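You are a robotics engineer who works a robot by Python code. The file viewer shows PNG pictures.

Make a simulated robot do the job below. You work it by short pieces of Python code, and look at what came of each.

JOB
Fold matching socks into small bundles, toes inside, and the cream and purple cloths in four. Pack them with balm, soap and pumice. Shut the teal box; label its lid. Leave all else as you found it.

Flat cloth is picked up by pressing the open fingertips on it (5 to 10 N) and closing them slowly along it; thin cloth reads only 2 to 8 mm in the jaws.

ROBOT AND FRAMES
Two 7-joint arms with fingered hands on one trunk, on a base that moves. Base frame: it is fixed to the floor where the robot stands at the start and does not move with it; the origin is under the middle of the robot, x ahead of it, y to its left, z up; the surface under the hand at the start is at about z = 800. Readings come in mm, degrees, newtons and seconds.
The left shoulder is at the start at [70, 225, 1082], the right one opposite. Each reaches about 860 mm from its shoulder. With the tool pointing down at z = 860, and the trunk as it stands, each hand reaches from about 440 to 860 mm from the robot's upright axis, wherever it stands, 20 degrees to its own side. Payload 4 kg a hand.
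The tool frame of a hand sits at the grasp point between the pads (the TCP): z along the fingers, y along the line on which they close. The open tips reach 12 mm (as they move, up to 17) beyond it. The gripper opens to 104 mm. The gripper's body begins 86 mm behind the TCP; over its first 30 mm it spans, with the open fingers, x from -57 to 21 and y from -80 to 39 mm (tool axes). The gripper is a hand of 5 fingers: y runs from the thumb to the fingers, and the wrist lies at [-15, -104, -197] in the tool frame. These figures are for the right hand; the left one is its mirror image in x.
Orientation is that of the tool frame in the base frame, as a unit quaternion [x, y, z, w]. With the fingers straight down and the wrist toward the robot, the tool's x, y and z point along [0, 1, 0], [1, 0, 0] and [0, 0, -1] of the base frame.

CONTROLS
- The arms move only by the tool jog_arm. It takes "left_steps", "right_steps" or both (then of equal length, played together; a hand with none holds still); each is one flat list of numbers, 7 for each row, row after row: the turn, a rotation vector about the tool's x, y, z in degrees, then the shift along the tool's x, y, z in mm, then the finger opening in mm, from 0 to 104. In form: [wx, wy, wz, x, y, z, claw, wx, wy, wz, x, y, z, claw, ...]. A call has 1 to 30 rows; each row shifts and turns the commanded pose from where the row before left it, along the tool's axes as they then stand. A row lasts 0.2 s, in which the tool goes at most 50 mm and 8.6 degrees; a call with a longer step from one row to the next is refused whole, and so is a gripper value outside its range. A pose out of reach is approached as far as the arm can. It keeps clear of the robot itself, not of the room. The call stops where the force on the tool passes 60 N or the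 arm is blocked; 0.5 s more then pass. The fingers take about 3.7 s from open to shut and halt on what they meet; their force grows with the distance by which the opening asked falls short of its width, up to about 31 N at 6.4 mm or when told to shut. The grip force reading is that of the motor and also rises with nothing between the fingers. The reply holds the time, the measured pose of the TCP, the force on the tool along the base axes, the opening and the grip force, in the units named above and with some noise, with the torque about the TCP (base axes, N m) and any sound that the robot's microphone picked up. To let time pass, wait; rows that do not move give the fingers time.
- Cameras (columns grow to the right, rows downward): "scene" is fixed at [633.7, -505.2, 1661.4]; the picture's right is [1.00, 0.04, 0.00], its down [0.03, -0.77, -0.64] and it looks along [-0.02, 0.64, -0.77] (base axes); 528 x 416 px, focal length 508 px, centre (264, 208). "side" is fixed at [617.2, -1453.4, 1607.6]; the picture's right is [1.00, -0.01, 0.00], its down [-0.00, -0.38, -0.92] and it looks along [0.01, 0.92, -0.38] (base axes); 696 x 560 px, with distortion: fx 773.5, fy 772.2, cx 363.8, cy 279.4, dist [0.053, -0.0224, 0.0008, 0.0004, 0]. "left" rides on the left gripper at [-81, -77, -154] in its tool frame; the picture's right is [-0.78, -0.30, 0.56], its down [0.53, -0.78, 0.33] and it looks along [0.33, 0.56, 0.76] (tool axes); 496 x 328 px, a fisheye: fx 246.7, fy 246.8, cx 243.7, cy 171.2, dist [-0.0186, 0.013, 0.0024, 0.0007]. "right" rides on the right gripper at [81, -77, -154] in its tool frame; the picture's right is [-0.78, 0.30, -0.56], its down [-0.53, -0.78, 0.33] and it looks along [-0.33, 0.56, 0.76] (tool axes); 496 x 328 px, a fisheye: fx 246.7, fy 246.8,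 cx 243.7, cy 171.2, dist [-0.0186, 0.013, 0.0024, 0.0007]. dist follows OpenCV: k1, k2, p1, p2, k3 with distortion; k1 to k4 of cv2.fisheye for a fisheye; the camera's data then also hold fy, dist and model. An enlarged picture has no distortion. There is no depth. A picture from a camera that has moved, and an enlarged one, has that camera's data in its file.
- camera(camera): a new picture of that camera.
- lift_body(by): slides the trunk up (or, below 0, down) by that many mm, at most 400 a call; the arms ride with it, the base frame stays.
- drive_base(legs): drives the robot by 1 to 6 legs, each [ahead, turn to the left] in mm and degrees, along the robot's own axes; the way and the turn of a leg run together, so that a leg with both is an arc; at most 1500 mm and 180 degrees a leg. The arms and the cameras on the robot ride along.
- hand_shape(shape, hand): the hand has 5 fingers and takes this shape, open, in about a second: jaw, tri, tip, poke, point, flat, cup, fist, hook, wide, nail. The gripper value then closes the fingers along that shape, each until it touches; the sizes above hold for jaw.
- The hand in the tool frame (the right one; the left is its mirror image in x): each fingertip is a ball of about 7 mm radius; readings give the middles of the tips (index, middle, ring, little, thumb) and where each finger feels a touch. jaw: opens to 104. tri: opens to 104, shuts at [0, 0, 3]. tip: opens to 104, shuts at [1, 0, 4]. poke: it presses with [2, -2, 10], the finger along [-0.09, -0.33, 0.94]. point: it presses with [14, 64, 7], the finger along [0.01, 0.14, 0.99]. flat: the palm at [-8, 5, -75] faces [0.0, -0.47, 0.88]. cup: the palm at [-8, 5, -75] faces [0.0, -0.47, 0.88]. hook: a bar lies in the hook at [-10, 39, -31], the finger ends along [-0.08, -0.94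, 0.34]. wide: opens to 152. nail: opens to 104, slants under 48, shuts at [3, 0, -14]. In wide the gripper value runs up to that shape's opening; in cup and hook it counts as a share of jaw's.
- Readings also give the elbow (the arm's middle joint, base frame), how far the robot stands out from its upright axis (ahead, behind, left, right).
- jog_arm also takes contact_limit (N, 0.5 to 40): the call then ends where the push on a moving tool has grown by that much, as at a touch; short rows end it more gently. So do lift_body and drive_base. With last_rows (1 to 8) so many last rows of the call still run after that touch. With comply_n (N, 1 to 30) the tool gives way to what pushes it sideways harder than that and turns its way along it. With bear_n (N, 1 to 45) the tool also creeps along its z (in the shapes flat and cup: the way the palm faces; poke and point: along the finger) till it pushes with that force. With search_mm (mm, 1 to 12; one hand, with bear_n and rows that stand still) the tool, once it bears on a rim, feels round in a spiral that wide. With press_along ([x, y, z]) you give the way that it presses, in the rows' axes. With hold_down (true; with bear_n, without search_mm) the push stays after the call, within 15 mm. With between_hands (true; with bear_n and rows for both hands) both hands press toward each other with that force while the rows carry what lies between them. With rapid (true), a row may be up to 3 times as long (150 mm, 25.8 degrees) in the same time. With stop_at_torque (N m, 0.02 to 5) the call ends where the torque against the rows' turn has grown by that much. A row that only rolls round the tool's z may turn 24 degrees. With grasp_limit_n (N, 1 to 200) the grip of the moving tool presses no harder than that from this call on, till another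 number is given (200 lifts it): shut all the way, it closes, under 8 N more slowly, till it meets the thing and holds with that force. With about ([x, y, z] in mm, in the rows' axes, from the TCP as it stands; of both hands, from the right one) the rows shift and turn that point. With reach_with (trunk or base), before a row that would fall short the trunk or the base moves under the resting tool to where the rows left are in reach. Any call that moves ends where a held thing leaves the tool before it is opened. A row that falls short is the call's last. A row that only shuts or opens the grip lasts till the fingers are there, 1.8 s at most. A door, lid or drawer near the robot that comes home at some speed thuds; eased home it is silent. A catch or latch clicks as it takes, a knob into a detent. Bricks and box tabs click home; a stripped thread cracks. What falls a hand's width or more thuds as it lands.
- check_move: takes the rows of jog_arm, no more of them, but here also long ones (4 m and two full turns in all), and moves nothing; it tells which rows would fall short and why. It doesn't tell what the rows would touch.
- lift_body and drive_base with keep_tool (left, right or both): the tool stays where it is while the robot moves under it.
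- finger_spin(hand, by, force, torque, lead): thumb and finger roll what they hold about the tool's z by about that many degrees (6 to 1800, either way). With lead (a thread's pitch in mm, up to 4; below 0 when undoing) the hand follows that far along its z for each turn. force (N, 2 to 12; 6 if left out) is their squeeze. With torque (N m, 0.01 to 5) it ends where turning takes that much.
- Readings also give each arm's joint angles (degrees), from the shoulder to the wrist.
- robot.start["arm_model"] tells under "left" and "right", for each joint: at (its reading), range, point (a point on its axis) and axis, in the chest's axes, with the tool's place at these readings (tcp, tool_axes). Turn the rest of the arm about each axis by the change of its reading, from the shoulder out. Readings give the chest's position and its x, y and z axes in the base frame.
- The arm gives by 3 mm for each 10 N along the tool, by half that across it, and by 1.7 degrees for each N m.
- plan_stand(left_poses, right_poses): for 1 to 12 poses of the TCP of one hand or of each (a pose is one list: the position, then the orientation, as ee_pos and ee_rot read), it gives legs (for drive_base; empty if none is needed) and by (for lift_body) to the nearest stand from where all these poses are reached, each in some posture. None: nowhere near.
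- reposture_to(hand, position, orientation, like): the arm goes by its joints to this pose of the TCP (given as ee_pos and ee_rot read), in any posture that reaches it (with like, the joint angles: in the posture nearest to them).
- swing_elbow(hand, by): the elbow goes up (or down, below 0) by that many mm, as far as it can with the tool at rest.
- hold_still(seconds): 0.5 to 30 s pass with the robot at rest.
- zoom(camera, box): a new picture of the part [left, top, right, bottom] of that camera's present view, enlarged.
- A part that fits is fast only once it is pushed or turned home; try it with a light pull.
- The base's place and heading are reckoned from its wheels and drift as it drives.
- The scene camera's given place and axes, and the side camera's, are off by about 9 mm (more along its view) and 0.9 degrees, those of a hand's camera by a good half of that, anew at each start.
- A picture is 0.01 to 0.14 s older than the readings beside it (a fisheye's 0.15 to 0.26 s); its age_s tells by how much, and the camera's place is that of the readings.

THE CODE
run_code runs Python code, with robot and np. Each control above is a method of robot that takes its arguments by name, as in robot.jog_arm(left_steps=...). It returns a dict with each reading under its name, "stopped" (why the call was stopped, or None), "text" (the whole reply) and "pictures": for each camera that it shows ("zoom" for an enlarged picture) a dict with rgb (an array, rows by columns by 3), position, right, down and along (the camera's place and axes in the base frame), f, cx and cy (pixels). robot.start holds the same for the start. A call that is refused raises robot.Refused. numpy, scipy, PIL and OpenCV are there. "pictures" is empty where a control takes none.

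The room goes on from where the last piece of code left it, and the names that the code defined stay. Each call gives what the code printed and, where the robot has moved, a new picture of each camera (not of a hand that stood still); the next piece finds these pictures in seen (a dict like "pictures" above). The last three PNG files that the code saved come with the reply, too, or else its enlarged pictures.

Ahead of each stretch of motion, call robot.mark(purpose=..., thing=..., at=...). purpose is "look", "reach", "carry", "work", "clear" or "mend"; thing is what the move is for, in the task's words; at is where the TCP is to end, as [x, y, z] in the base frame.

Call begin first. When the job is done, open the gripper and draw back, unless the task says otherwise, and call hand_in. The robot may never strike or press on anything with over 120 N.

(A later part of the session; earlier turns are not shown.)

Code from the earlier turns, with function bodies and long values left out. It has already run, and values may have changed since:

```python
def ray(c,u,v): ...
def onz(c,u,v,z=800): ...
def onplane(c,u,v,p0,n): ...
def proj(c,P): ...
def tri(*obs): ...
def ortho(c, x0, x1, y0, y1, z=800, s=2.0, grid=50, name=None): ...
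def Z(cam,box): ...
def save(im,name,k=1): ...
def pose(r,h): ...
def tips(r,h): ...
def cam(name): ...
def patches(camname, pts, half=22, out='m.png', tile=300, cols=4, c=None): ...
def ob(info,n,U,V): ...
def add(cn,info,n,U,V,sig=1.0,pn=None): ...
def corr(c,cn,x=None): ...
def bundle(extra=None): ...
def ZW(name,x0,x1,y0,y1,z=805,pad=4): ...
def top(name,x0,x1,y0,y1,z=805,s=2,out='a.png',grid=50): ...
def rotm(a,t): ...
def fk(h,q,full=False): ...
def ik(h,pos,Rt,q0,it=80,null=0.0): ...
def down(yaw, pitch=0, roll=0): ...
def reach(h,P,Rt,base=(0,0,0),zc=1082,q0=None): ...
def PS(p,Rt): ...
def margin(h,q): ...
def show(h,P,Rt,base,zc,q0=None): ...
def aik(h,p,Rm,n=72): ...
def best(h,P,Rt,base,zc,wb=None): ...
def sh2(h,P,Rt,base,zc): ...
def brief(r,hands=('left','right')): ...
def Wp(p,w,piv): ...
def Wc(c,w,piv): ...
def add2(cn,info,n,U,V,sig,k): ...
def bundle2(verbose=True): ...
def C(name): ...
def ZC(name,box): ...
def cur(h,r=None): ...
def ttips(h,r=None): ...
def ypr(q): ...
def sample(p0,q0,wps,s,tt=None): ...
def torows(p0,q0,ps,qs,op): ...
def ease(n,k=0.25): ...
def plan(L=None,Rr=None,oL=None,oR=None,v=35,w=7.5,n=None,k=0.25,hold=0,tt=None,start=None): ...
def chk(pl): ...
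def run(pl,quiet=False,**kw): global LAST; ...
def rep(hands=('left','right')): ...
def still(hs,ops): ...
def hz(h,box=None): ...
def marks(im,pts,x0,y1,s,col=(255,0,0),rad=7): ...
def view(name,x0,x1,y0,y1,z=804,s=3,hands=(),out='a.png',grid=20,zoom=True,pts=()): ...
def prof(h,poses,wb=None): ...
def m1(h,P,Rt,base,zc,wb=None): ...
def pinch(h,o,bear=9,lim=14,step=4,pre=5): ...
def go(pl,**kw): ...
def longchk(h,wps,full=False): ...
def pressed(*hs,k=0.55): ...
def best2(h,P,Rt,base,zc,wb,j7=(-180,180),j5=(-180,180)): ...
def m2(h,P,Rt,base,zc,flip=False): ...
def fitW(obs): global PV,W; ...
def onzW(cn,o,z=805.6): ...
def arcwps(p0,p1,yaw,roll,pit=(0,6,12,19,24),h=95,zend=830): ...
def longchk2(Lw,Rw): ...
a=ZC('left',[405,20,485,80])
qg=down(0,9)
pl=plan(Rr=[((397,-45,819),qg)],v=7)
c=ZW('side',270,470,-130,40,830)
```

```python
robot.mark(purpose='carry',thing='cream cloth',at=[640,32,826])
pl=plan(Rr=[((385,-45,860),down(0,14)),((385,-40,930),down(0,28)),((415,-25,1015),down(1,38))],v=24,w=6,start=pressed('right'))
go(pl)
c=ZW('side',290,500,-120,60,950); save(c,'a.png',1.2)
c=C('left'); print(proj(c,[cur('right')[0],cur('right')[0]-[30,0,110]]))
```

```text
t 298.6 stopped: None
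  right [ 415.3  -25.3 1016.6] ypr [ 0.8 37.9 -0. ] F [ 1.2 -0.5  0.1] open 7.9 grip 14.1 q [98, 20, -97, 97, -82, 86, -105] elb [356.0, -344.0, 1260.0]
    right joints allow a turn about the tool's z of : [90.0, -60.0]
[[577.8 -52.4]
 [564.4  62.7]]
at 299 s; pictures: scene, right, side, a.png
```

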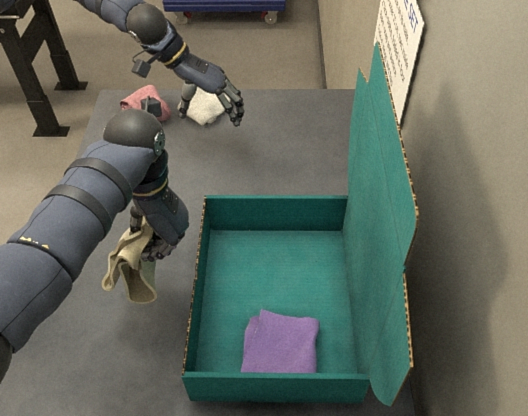

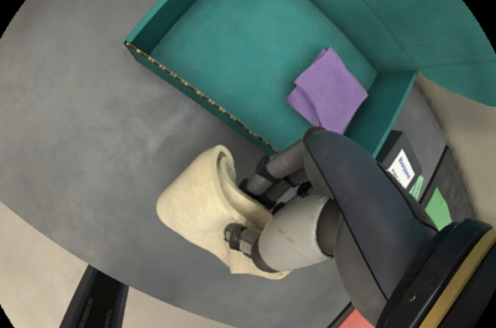

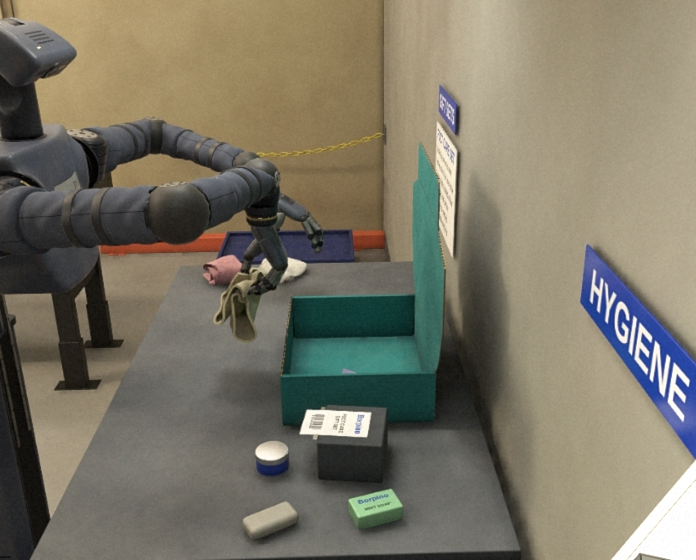

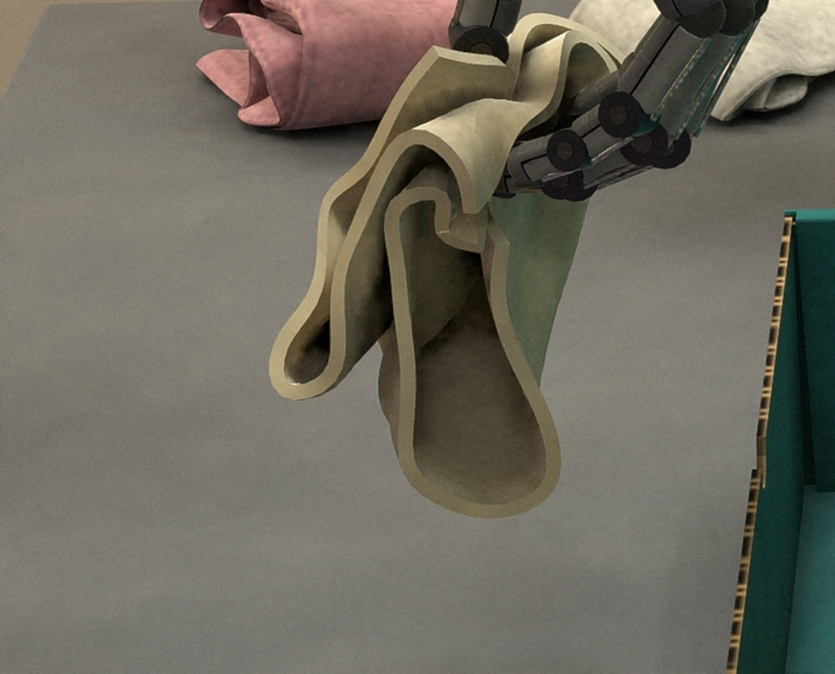

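```python
cs=ZW('side',290,500,-120,60,950)
cc=ZW('scene',330,470,-110,60,970); save(cc,'a.png',1.5)
cr=ZC('right',[140,130,320,300]); save(cr,'b.png',1.5)
for u,v in [(490,517),(295,400),(505,240),(470,212),(500,62)]:
    print(onplane(cs,u/1.2,v/1.2,np.array([0,-88,0]),np.array([0,1,0])))
```

```text
[414.5 -88.  917.3]
[360.7 -88.  956.1]
[ 424.4  -88.  1005.7]
[ 415.   -88.  1014.6]
[ 426.4  -88.  1060.5]
at 302 s; pictures: a.png, b.png
```

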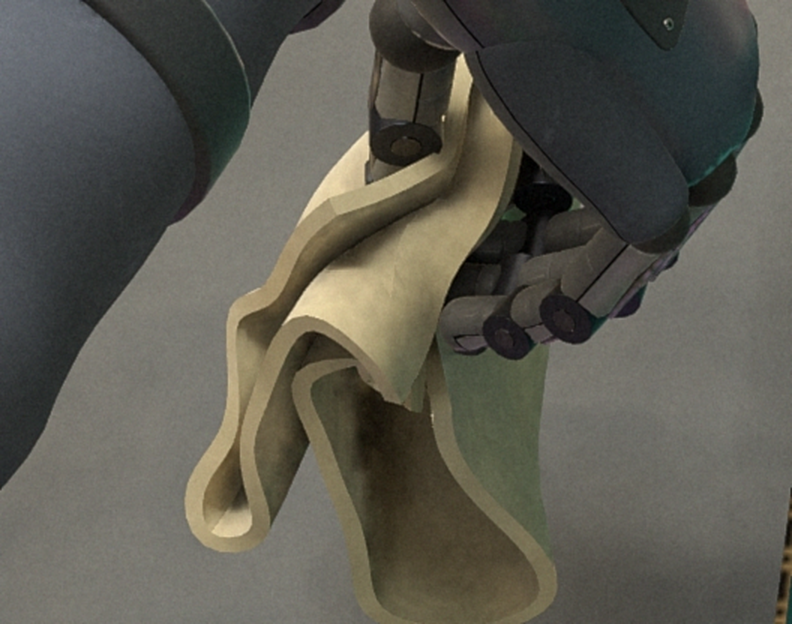

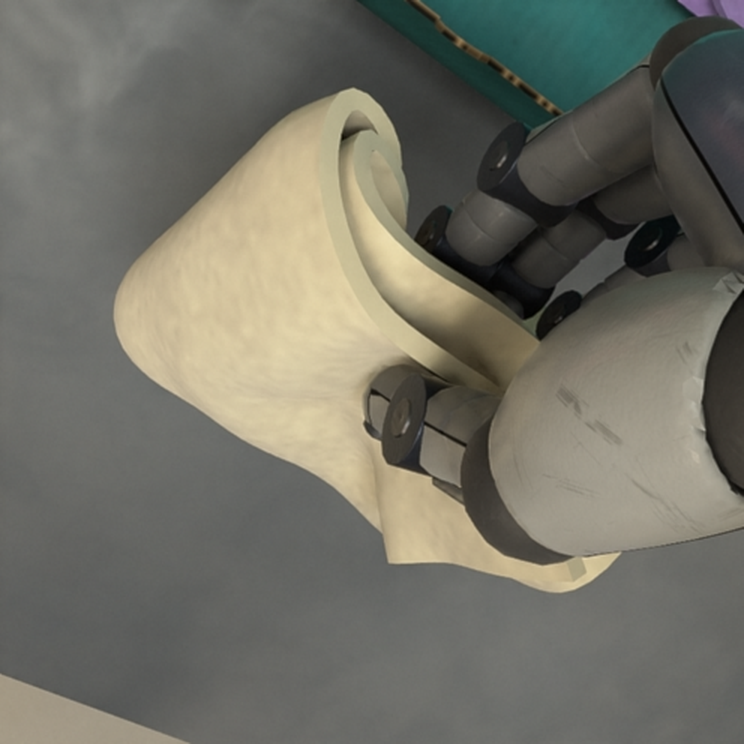

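```python
pl=plan(Rr=[((470,0,1040),down(1,38)),((545,26,1030),down(1,38)),((562,30,960),down(1,38)),((574,30,914),down(1,34))],v=24,w=5,k=0.2)
go(pl,quiet=True)
pl=plan(Rr=[((602,30,886),down(1,26)),((632,30,854),down(1,17)),((654,30,829),down(1,9))],v=13,w=5,k=0.2)
go(pl)
a=ZC('left',[400,30,496,130]); save(a,'a.png',1.6)
cc=ZW('scene',510,720,-60,130,830); save(cc,'b.png',1.5)
```

```text
t 307.9 stopped: None
  right [653.5  30.3 828.9] ypr [ 1.1  9.  -0. ] F [ 0.5 -1.2  2.2] open 7.9 grip 13.5 q [74, -6, -96, 37, -120, 56, -126] elb [354.0, -194.0, 1126.0]
    right joints allow a turn about the tool's z of : [20.0, -30.0]
at 308 s; pictures: scene, right, side, a.png, b.png
```

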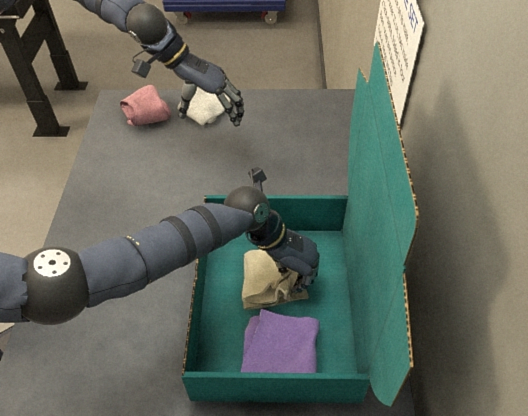

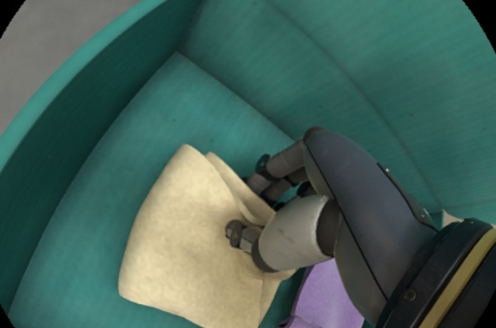

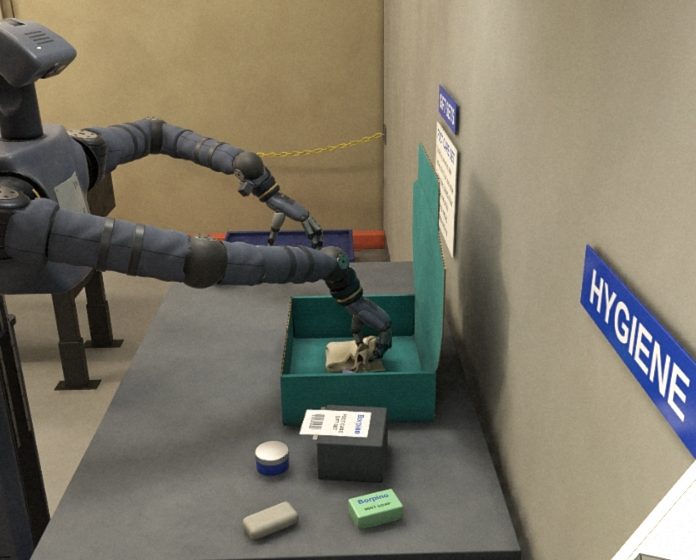

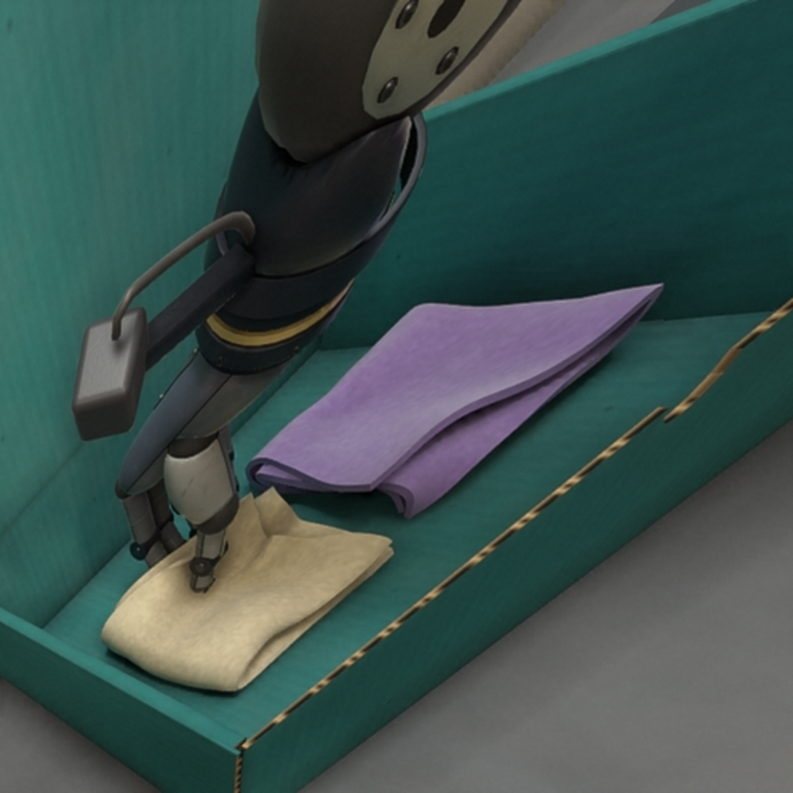

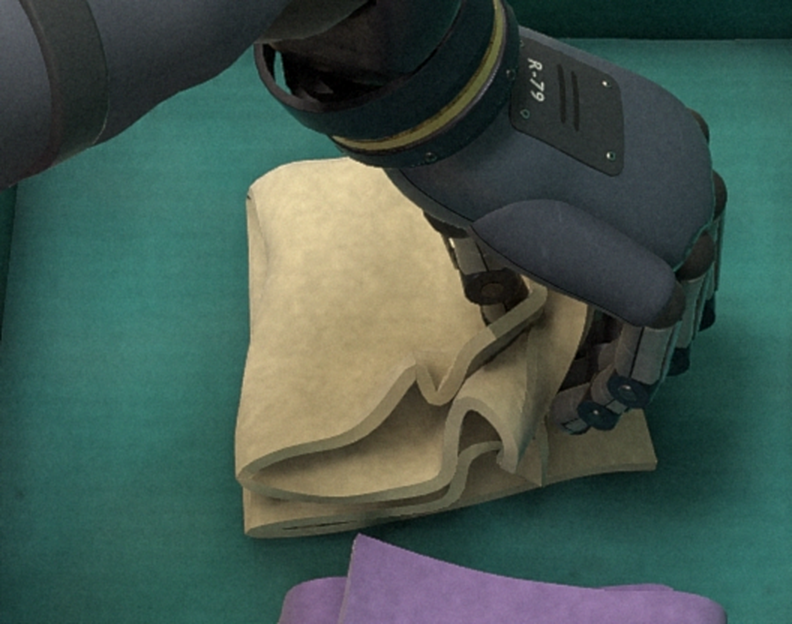

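```python
cs=ZW('side',590,710,-50,60,835,pad=8); save(cs,'a.png',1.3)
cc=ZW('scene',590,710,-50,40,830); save(cc,'b.png',1.7)
cr=ZC('right',[160,130,300,270]); save(cr,'c.png',1.6)
```

```text
at 308 s; pictures: a.png, b.png, c.png
```

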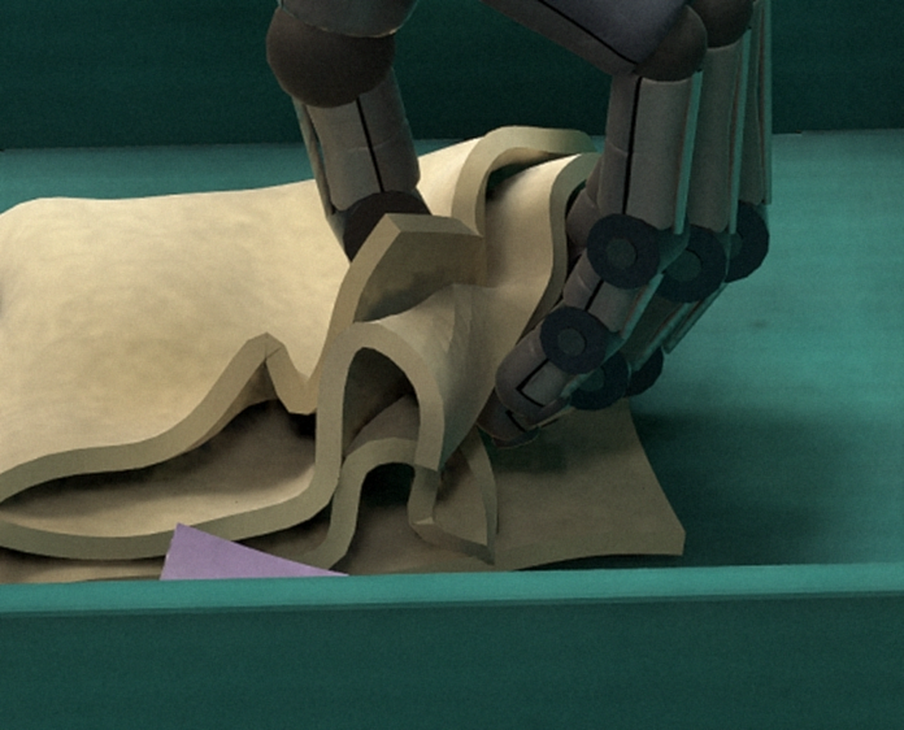

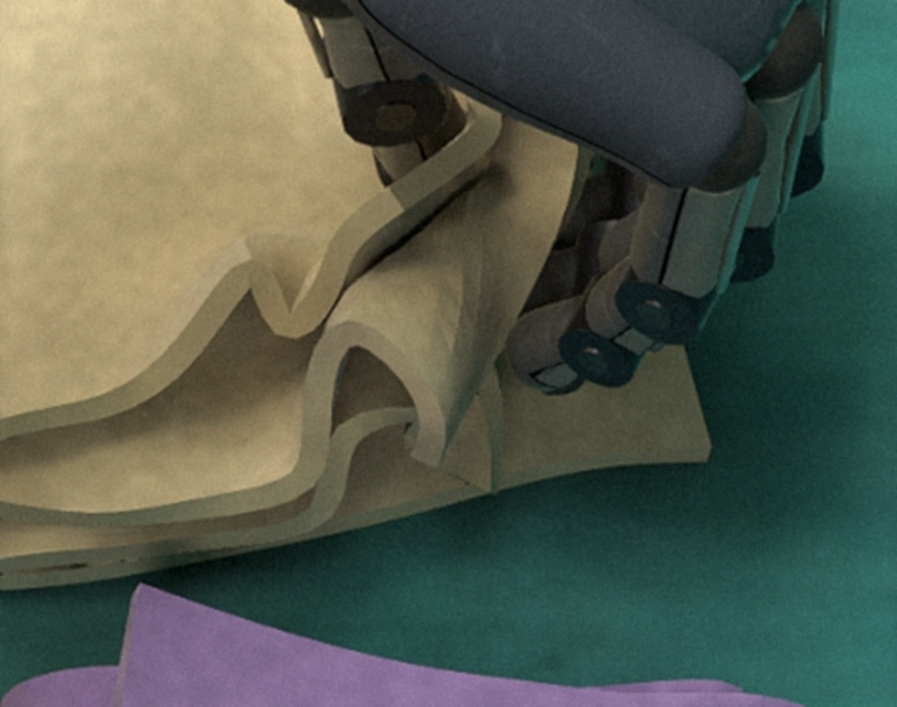

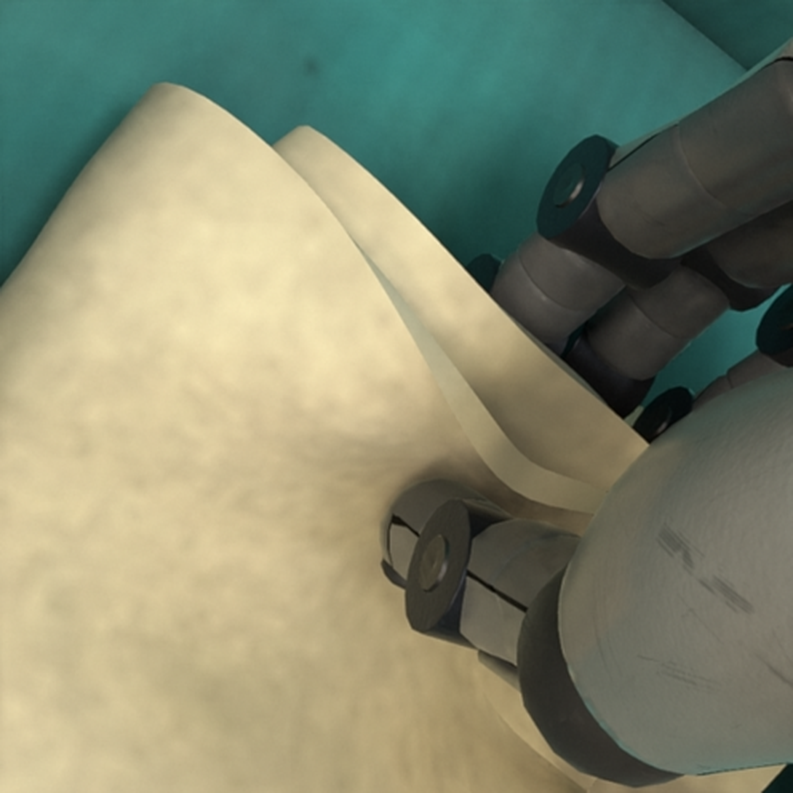

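```python
robot.mark(purpose='clear',thing='cream cloth',at=[690,30,833])
pl=plan(Rr=[((674,30,829),down(1,2)),((688,30,832),down(1,-8))],oR=[36,40],n=10,k=0.15)
go(pl)
cs=ZW('side',590,710,-50,60,835,pad=8); save(cs,'a.png',1.3)
cc=ZW('scene',550,730,-60,110,830); save(cc,'b.png',1.7); print(ttips('right').round(1))
```

```text
t 310.3 stopped: None
  right [688.3  29.8 832.5] ypr [ 0.9 -8.   0. ] F [-1.  -1.3  1.2] open 36.7 grip 0.1 q [73, -3, -102, 45, -142, 48, -105] elb [354.0, -210.0, 1119.0]
    right joints allow a turn about the tool's z of : [30.0, -30.0]
[[715.1  36.2 832.2]
 [716.2  19.4 832.1]
 [715.5   3.8 836.1]
 [716.5 -10.7 848.7]
 [660.4  29.2 825.8]]
at 310 s; pictures: scene, right, side, a.png, b.png
```

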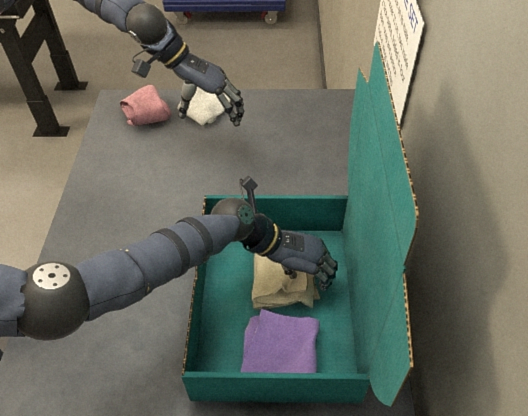

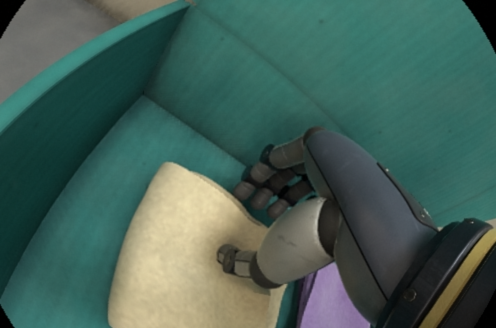

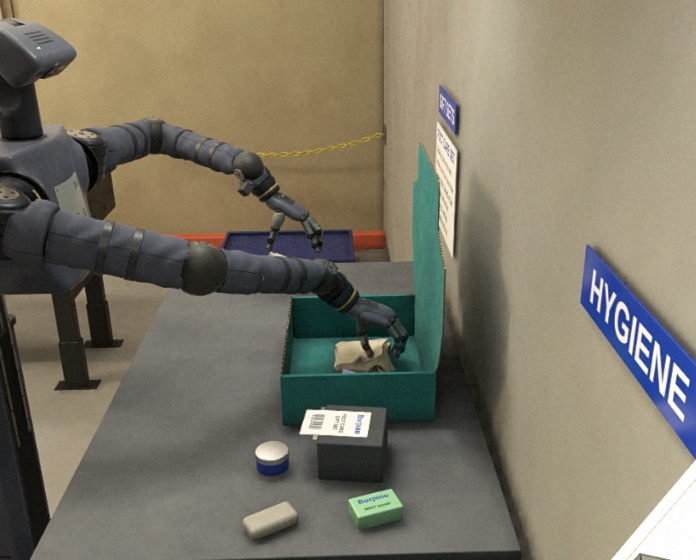

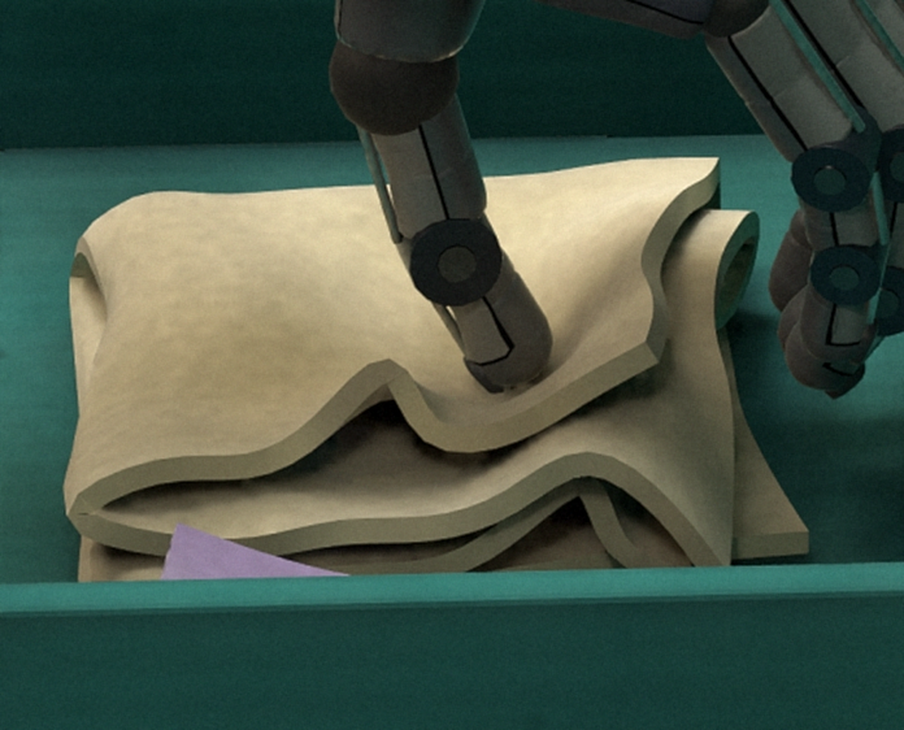

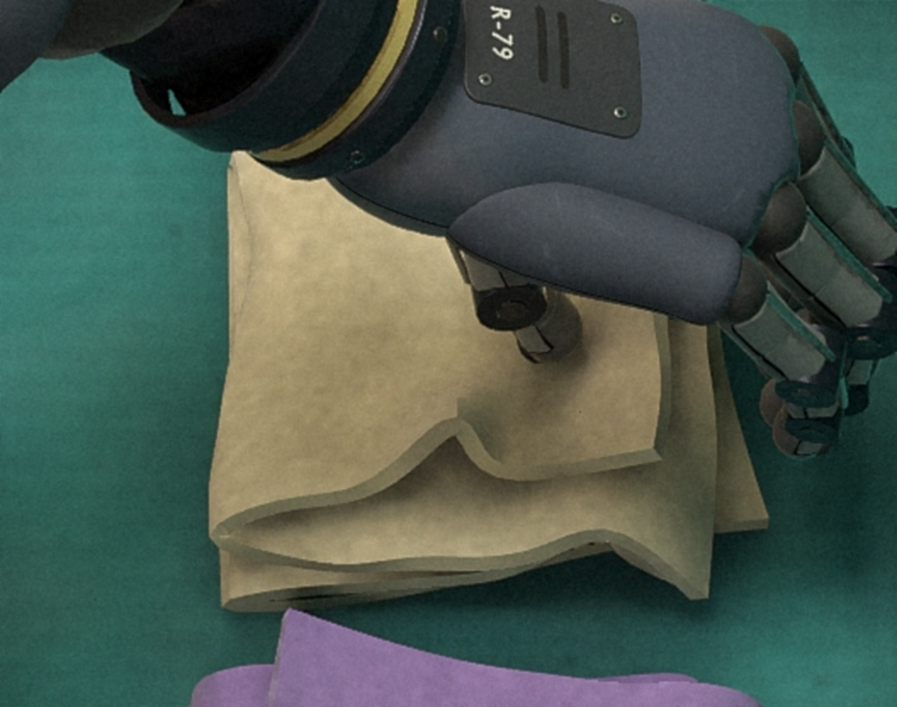

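```python
pl=plan(Rr=[((697,21,836),down(1,-8)),((700,12,852),down(1,-8)),((690,0,890),down(1,-5))],oR=[38,40,50],v=10)
go(pl)
cs=ZW('side',590,710,-50,60,835,pad=8); save(cs,'a.png',1.3)
view('right',540,760,-80,140,820,3.5,out='b.png',zoom=False);
```

```text
t 312.7 stopped: None
  right [690.3  -0.5 889.9] ypr [ 0.9 -5.1 -0.1] F [ 2.  -0.1 -1.5] open 49.7 grip 0.0 q [79, 4, -99, 55, -134, 54, -110] elb [366.0, -253.0, 1154.0]
    right joints allow a turn about the tool's z of : [40.0, -30.0]
at 313 s; pictures: scene, right, side, a.png, b.png
```

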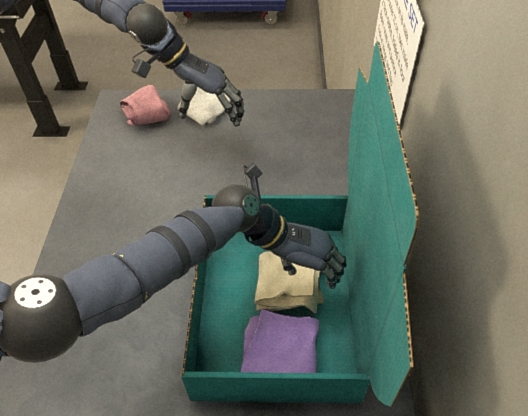

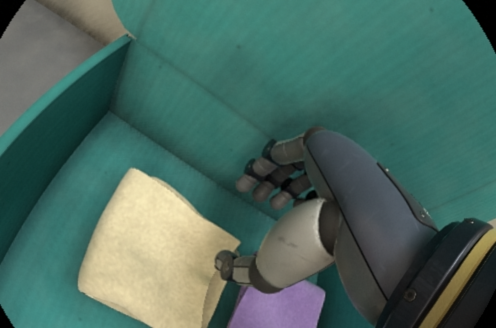

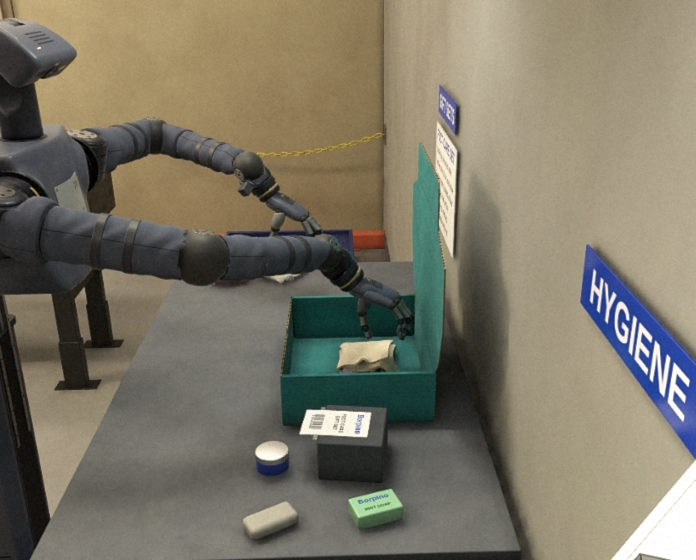

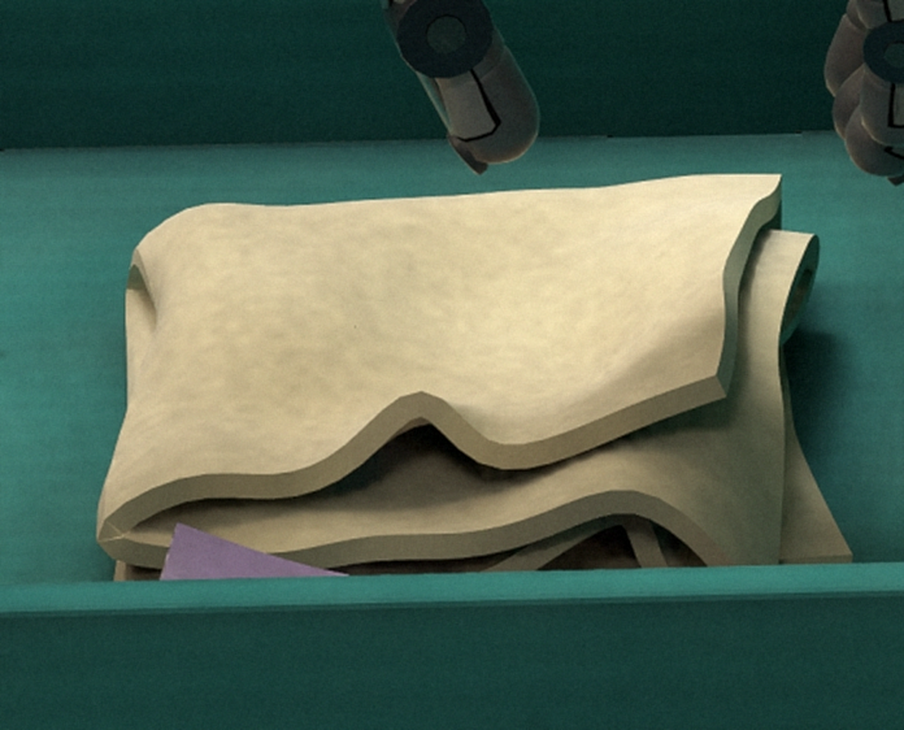

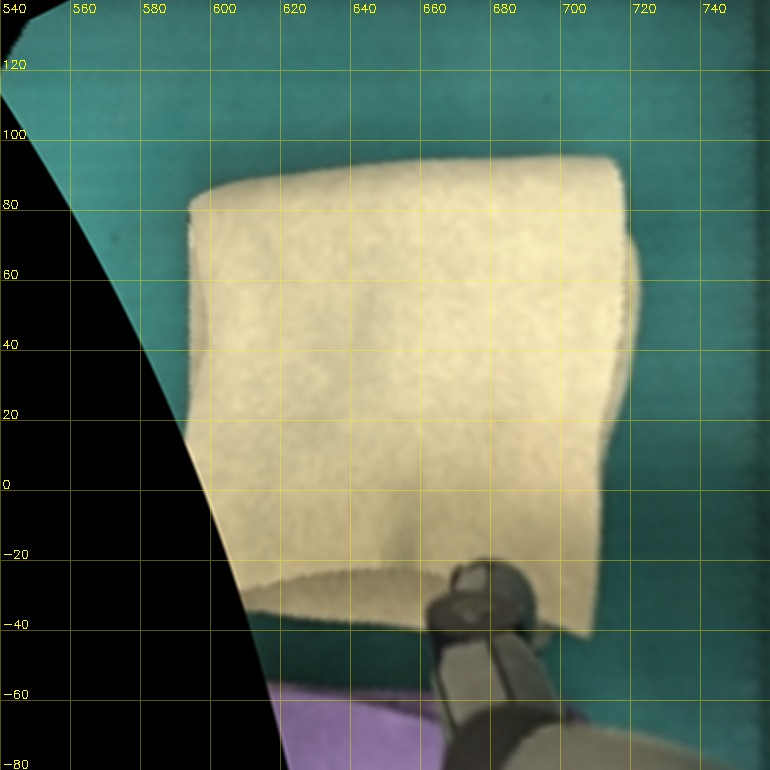

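```python
cs=ZW('side',200,520,470,630,830,pad=10); save(cs,'a.png',1.5)
cs2=ZW('side',420,720,-540,-290,815,pad=10); save(cs2,'b.png',1.5)
view('scene',180,540,440,680,835,2.5,out='c.png');
```

```text
at 313 s; pictures: a.png, b.png, c.png
```

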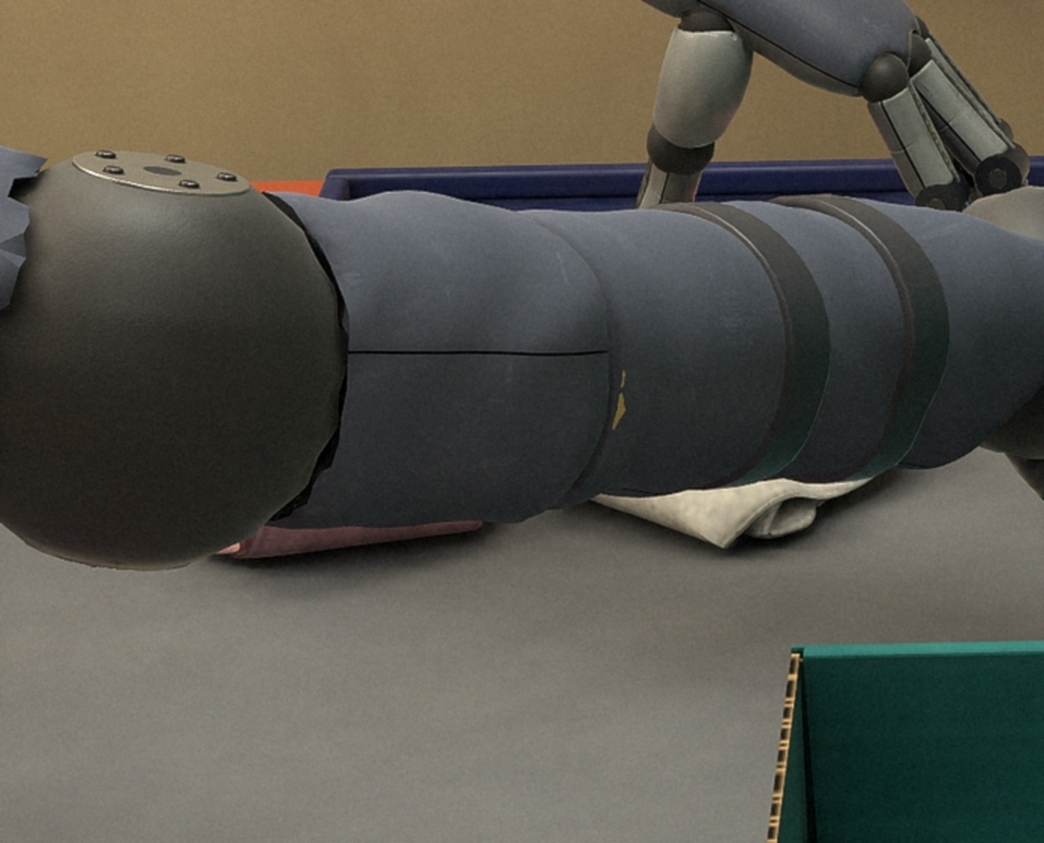

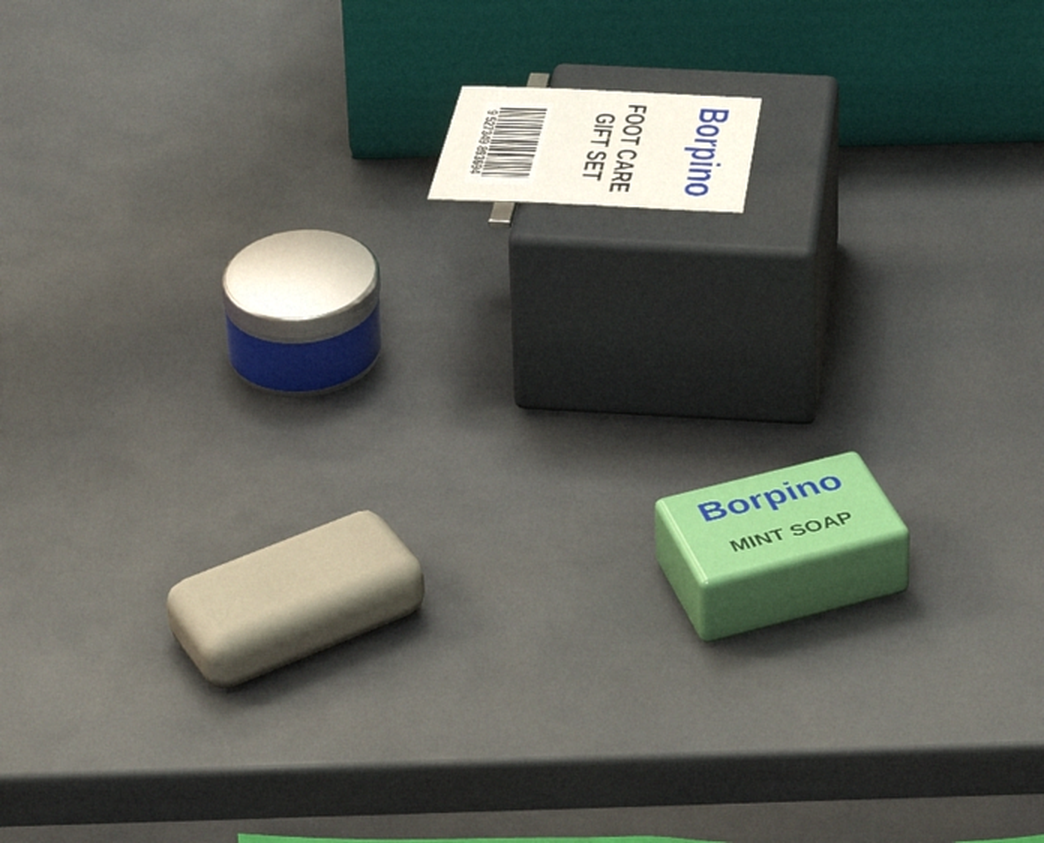

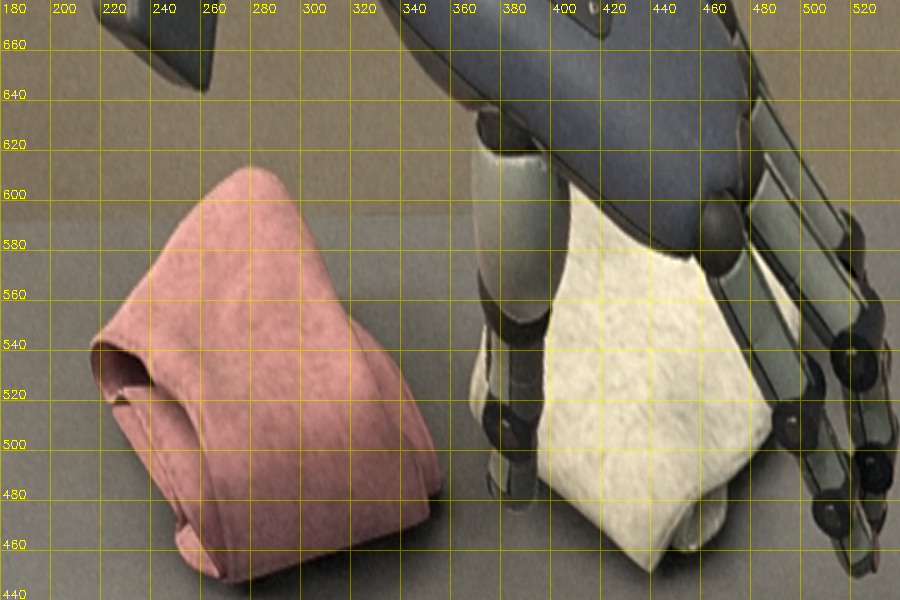

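```python
k=1.5
def oz(c,u,v,z): return onz(c,u/k,v/k,z)
# soap: height from the vertical near edge
pb=oz(cs2,706,640,801); print('soap near bottom',pb, onplane(cs2,704/k,584/k,pb,np.array([0,1,0])))
pb2=oz(cs2,908,588,801); print('soap right bottom',pb2, onplane(cs2,908/k,530/k,pb2,np.array([0,1,0])))
for z in (829,):
    P=np.array([oz(cs2,u,v,z) for u,v in [(654,495),(855,449),(911,527),(704,586)]]); print(P.round(1),P.mean(0),np.linalg.norm(np.diff(P,axis=0),axis=1),np.degrees(np.arctan2(*(P[1]-P[0]+P[2]-P[3])[[1,0]])))
pb=oz(cs2,305,393,801); print('balm front bottom',pb, onplane(cs2,302/k,320/k,pb,np.array([0,1,0])))
for z in (838,841,844): print(z,oz(cs2,301,229,z),oz(cs2,302,321,z),oz(cs2,222,278,z),oz(cs2,381,275,z))
save(ortho(cs2,420,720,-550,-290,815,3,20),'a.png')
save(C('left'),'b.png',1.8)
import glob,os; print(os.getcwd(), sorted(glob.glob('*.png'))[-30:])
```

```text
soap near bottom [ 627.8 -495.8  801. ] [ 627.3 -495.8  823.8]
soap right bottom [ 696.1 -472.   801. ] [ 695.8 -472.   824.9]
[[ 611.2 -456.4  829. ]
 [ 680.1 -433.9  829. ]
 [ 696.5 -475.6  829. ]
 [ 627.2 -503.1  829. ]] [ 653.7 -467.2  829. ] [72.6 44.8 74.5] 19.931598344719575
balm front bottom [ 484.  -358.9  801. ] [ 484.5 -358.9  832.8]
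838 [ 480.1 -309.2  838. ] [ 485.5 -366.9  838. ] [ 454.  -339.6  838. ] [ 511.9 -339.5  838. ]
841 [ 480.6 -313.6  841. ] [ 486.  -371.2  841. ] [ 454.6 -344.   841. ] [ 512.3 -343.9  841. ]
844 [ 481.2 -318.1  844. ] [ 486.6 -375.4  844. ] [ 455.3 -348.3  844. ] [ 512.8 -348.2  844. ]
/workdir/runs/start0 ['a.png', 'b.png', 'c.png', 'o_scene.png', 'o_side.png']
at 313 s; pictures: a.png, b.png
```

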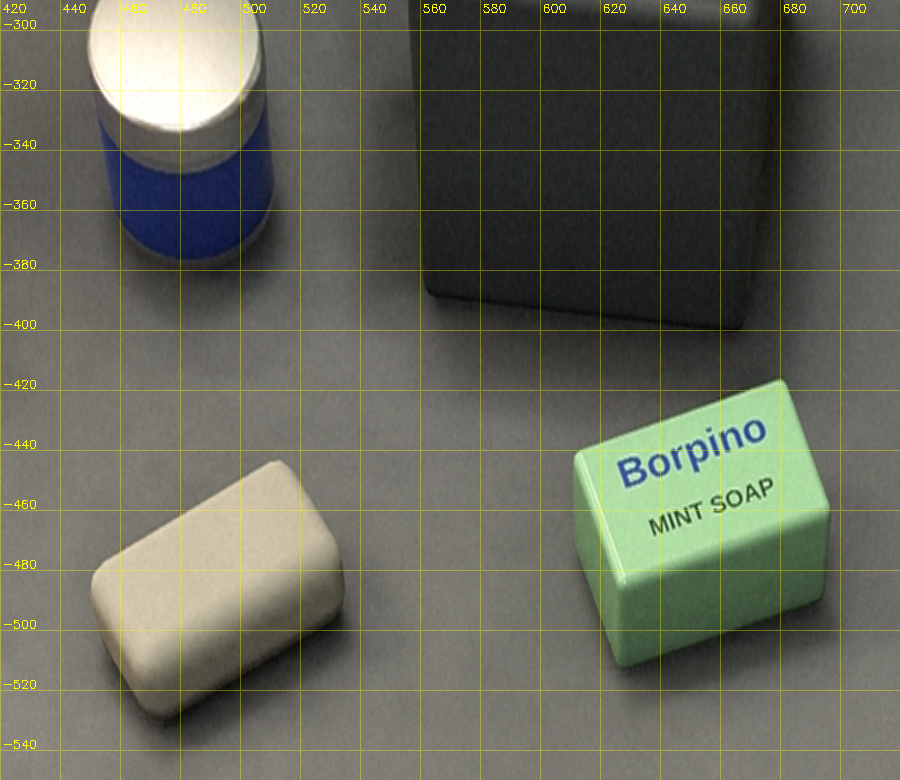

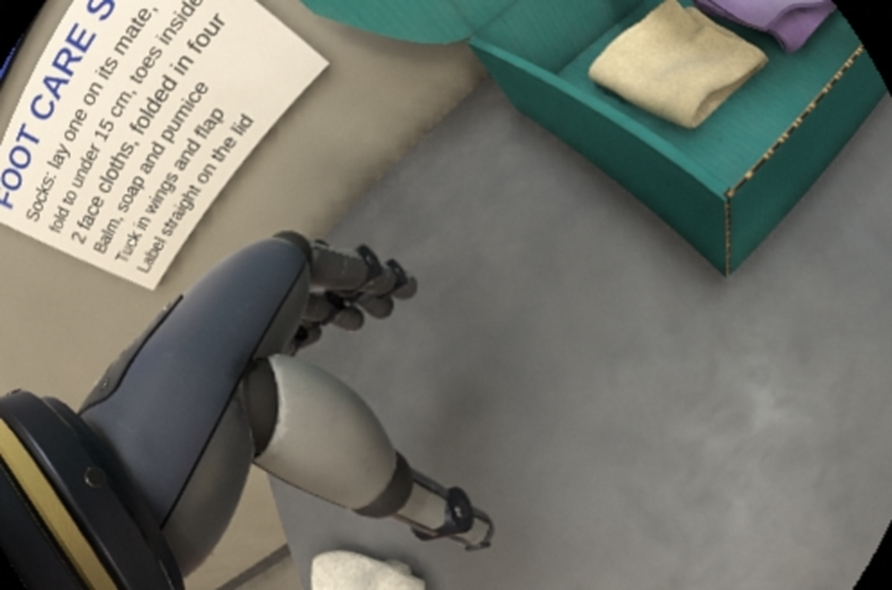

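```python
wps=[((640,-60,945),down(-10)),((540,-220,955),down(-50)),((490,-325,900),down(-75)),((488,-331,818),down(-80)),((490,-325,940),down(-85)),((558,-115,940),down(-90)),((558,-115,820),down(-90)),((558,-115,940),down(-90)),((640,-420,940),down(-72)),((660,-460,813),down(-70)),((650,-440,945),down(-72)),((562,-20,945),down(-90)),((568,-20,815),down(-90)),((562,-20,945),down(-90)),((498,-483,900),down(-59)),((498,-483,813),down(-59)),((500,-400,945),down(-65)),((562,60,945),down(-90)),((570,60,815),down(-90))]
longchk('right',wps)
```

```text
right right hand would fall short: row 18, 19 (row 18: the arm would meet the robot's body; short by 29.0 mm and 2.0 degrees; no clear posture reaches the last pose from here; it does with the base 100.0 mm ahead and 0.0 to the left and the trunk moved by -150.0; it does with the tool turned by [21.0, -21.0, 0.0] degrees about the base axes; with reach_with the robot looks for a place from which the rows are in reach)
at 313 s; pictures: scene, side
```

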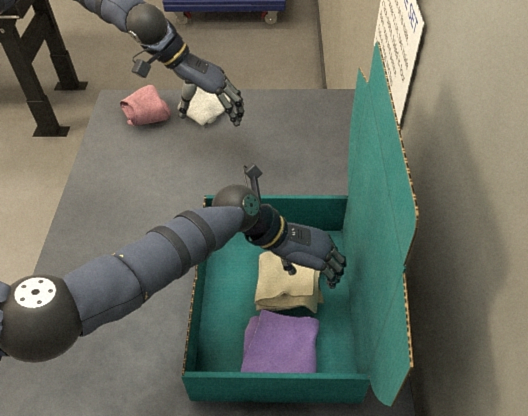

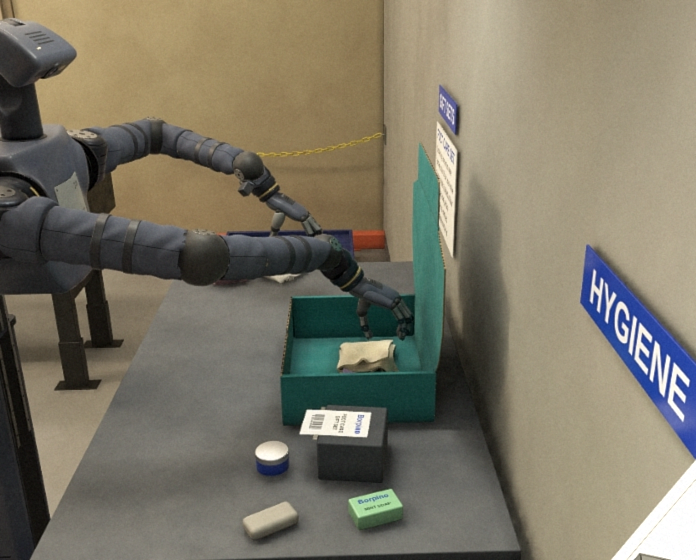

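```python
robot.mark(purpose='reach',thing='balm',at=[488,-330,818])
qb=down(-85)
pl=plan(Rr=[((665,-40,940),down(-6,-3)),((560,-200,960),down(-45)),((495,-315,915),down(-78)),((488,-330,860),qb),((488,-330,818),qb)],oR=[55,75,86,86,86],v=38)
go(pl)
view('right',420,560,-400,-260,833,5,hands=['right'],out='a.png',zoom=False);
```

```text
t 317.2 stopped: None
  right [ 487.7 -330.   817.8] ypr [-85.2   0.   -0.3] F [ 1.4 -1.2  1.3] open 83.2 grip 0.0 q [69, 44, -97, 94, -130, 99, -38] elb [278.0, -461.0, 1128.0]
    right joints allow a turn about the tool's z of : [240.0, -110.0]
at 317 s; pictures: scene, right, side, a.png
```

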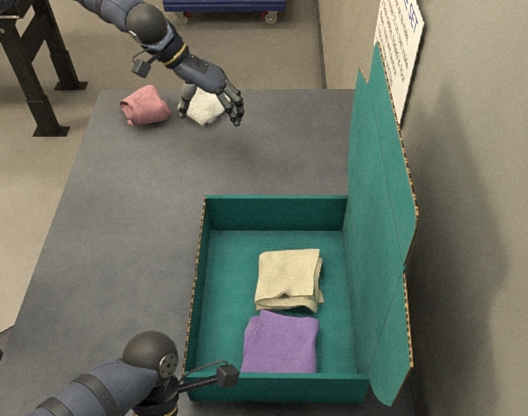

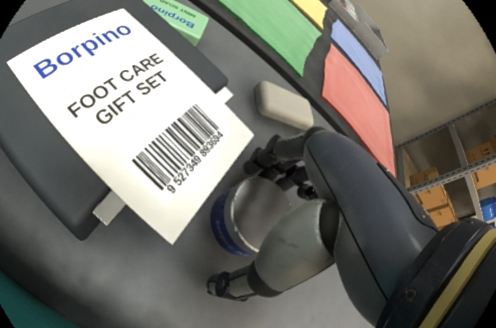

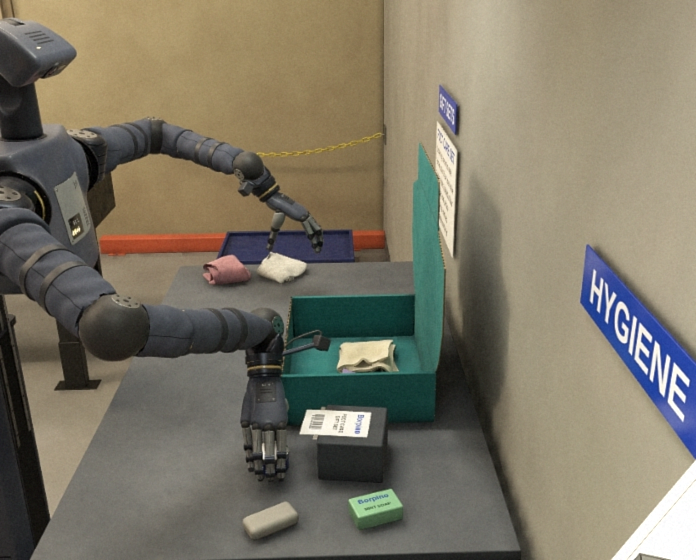

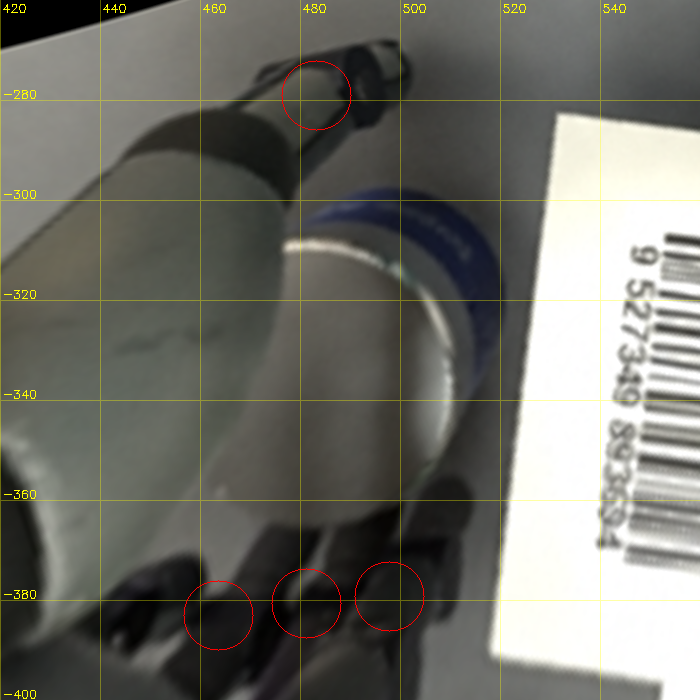

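```python
cr_lab=C('right'); cr_lab2=ZC('right',[0,0,270,260]); cs_lab=ZW('side',510,690,-390,-250,875,pad=6)
save(ortho(cr_lab,440,560,-550,-430,815,5,10),'b.png')
save(ortho(cr_lab2,510,690,-390,-240,875.3,5,10),'c.png')
r=run(still(['right'],[70,58,46,40,40,40]),grasp_limit_n=14)
```

```text
t 319.3 stopped: None
  right [ 487.7 -329.9  817.8] ypr [-85.2   0.   -0.3] F [ 1.6 -1.   1.3] open 49.0 grip 14.6 q [69, 44, -97, 94, -130, 99, -38] elb [278.0, -461.0, 1128.0]
    left_mean force : [0.66, 1.02, -0.25]
    right_mean force : [1.47, -1.16, 1.41]
    right_touch : [[3.9, 28.3, 4.4], [-10.7, 31.1, 2.9], [-23.9, 26.1, 0.0], None, [-2.1, -22.4, 3.0]]
    right joints allow a turn about the tool's z of : [240.0, -110.0]
at 319 s; pictures: scene, right, side, b.png, c.png
```

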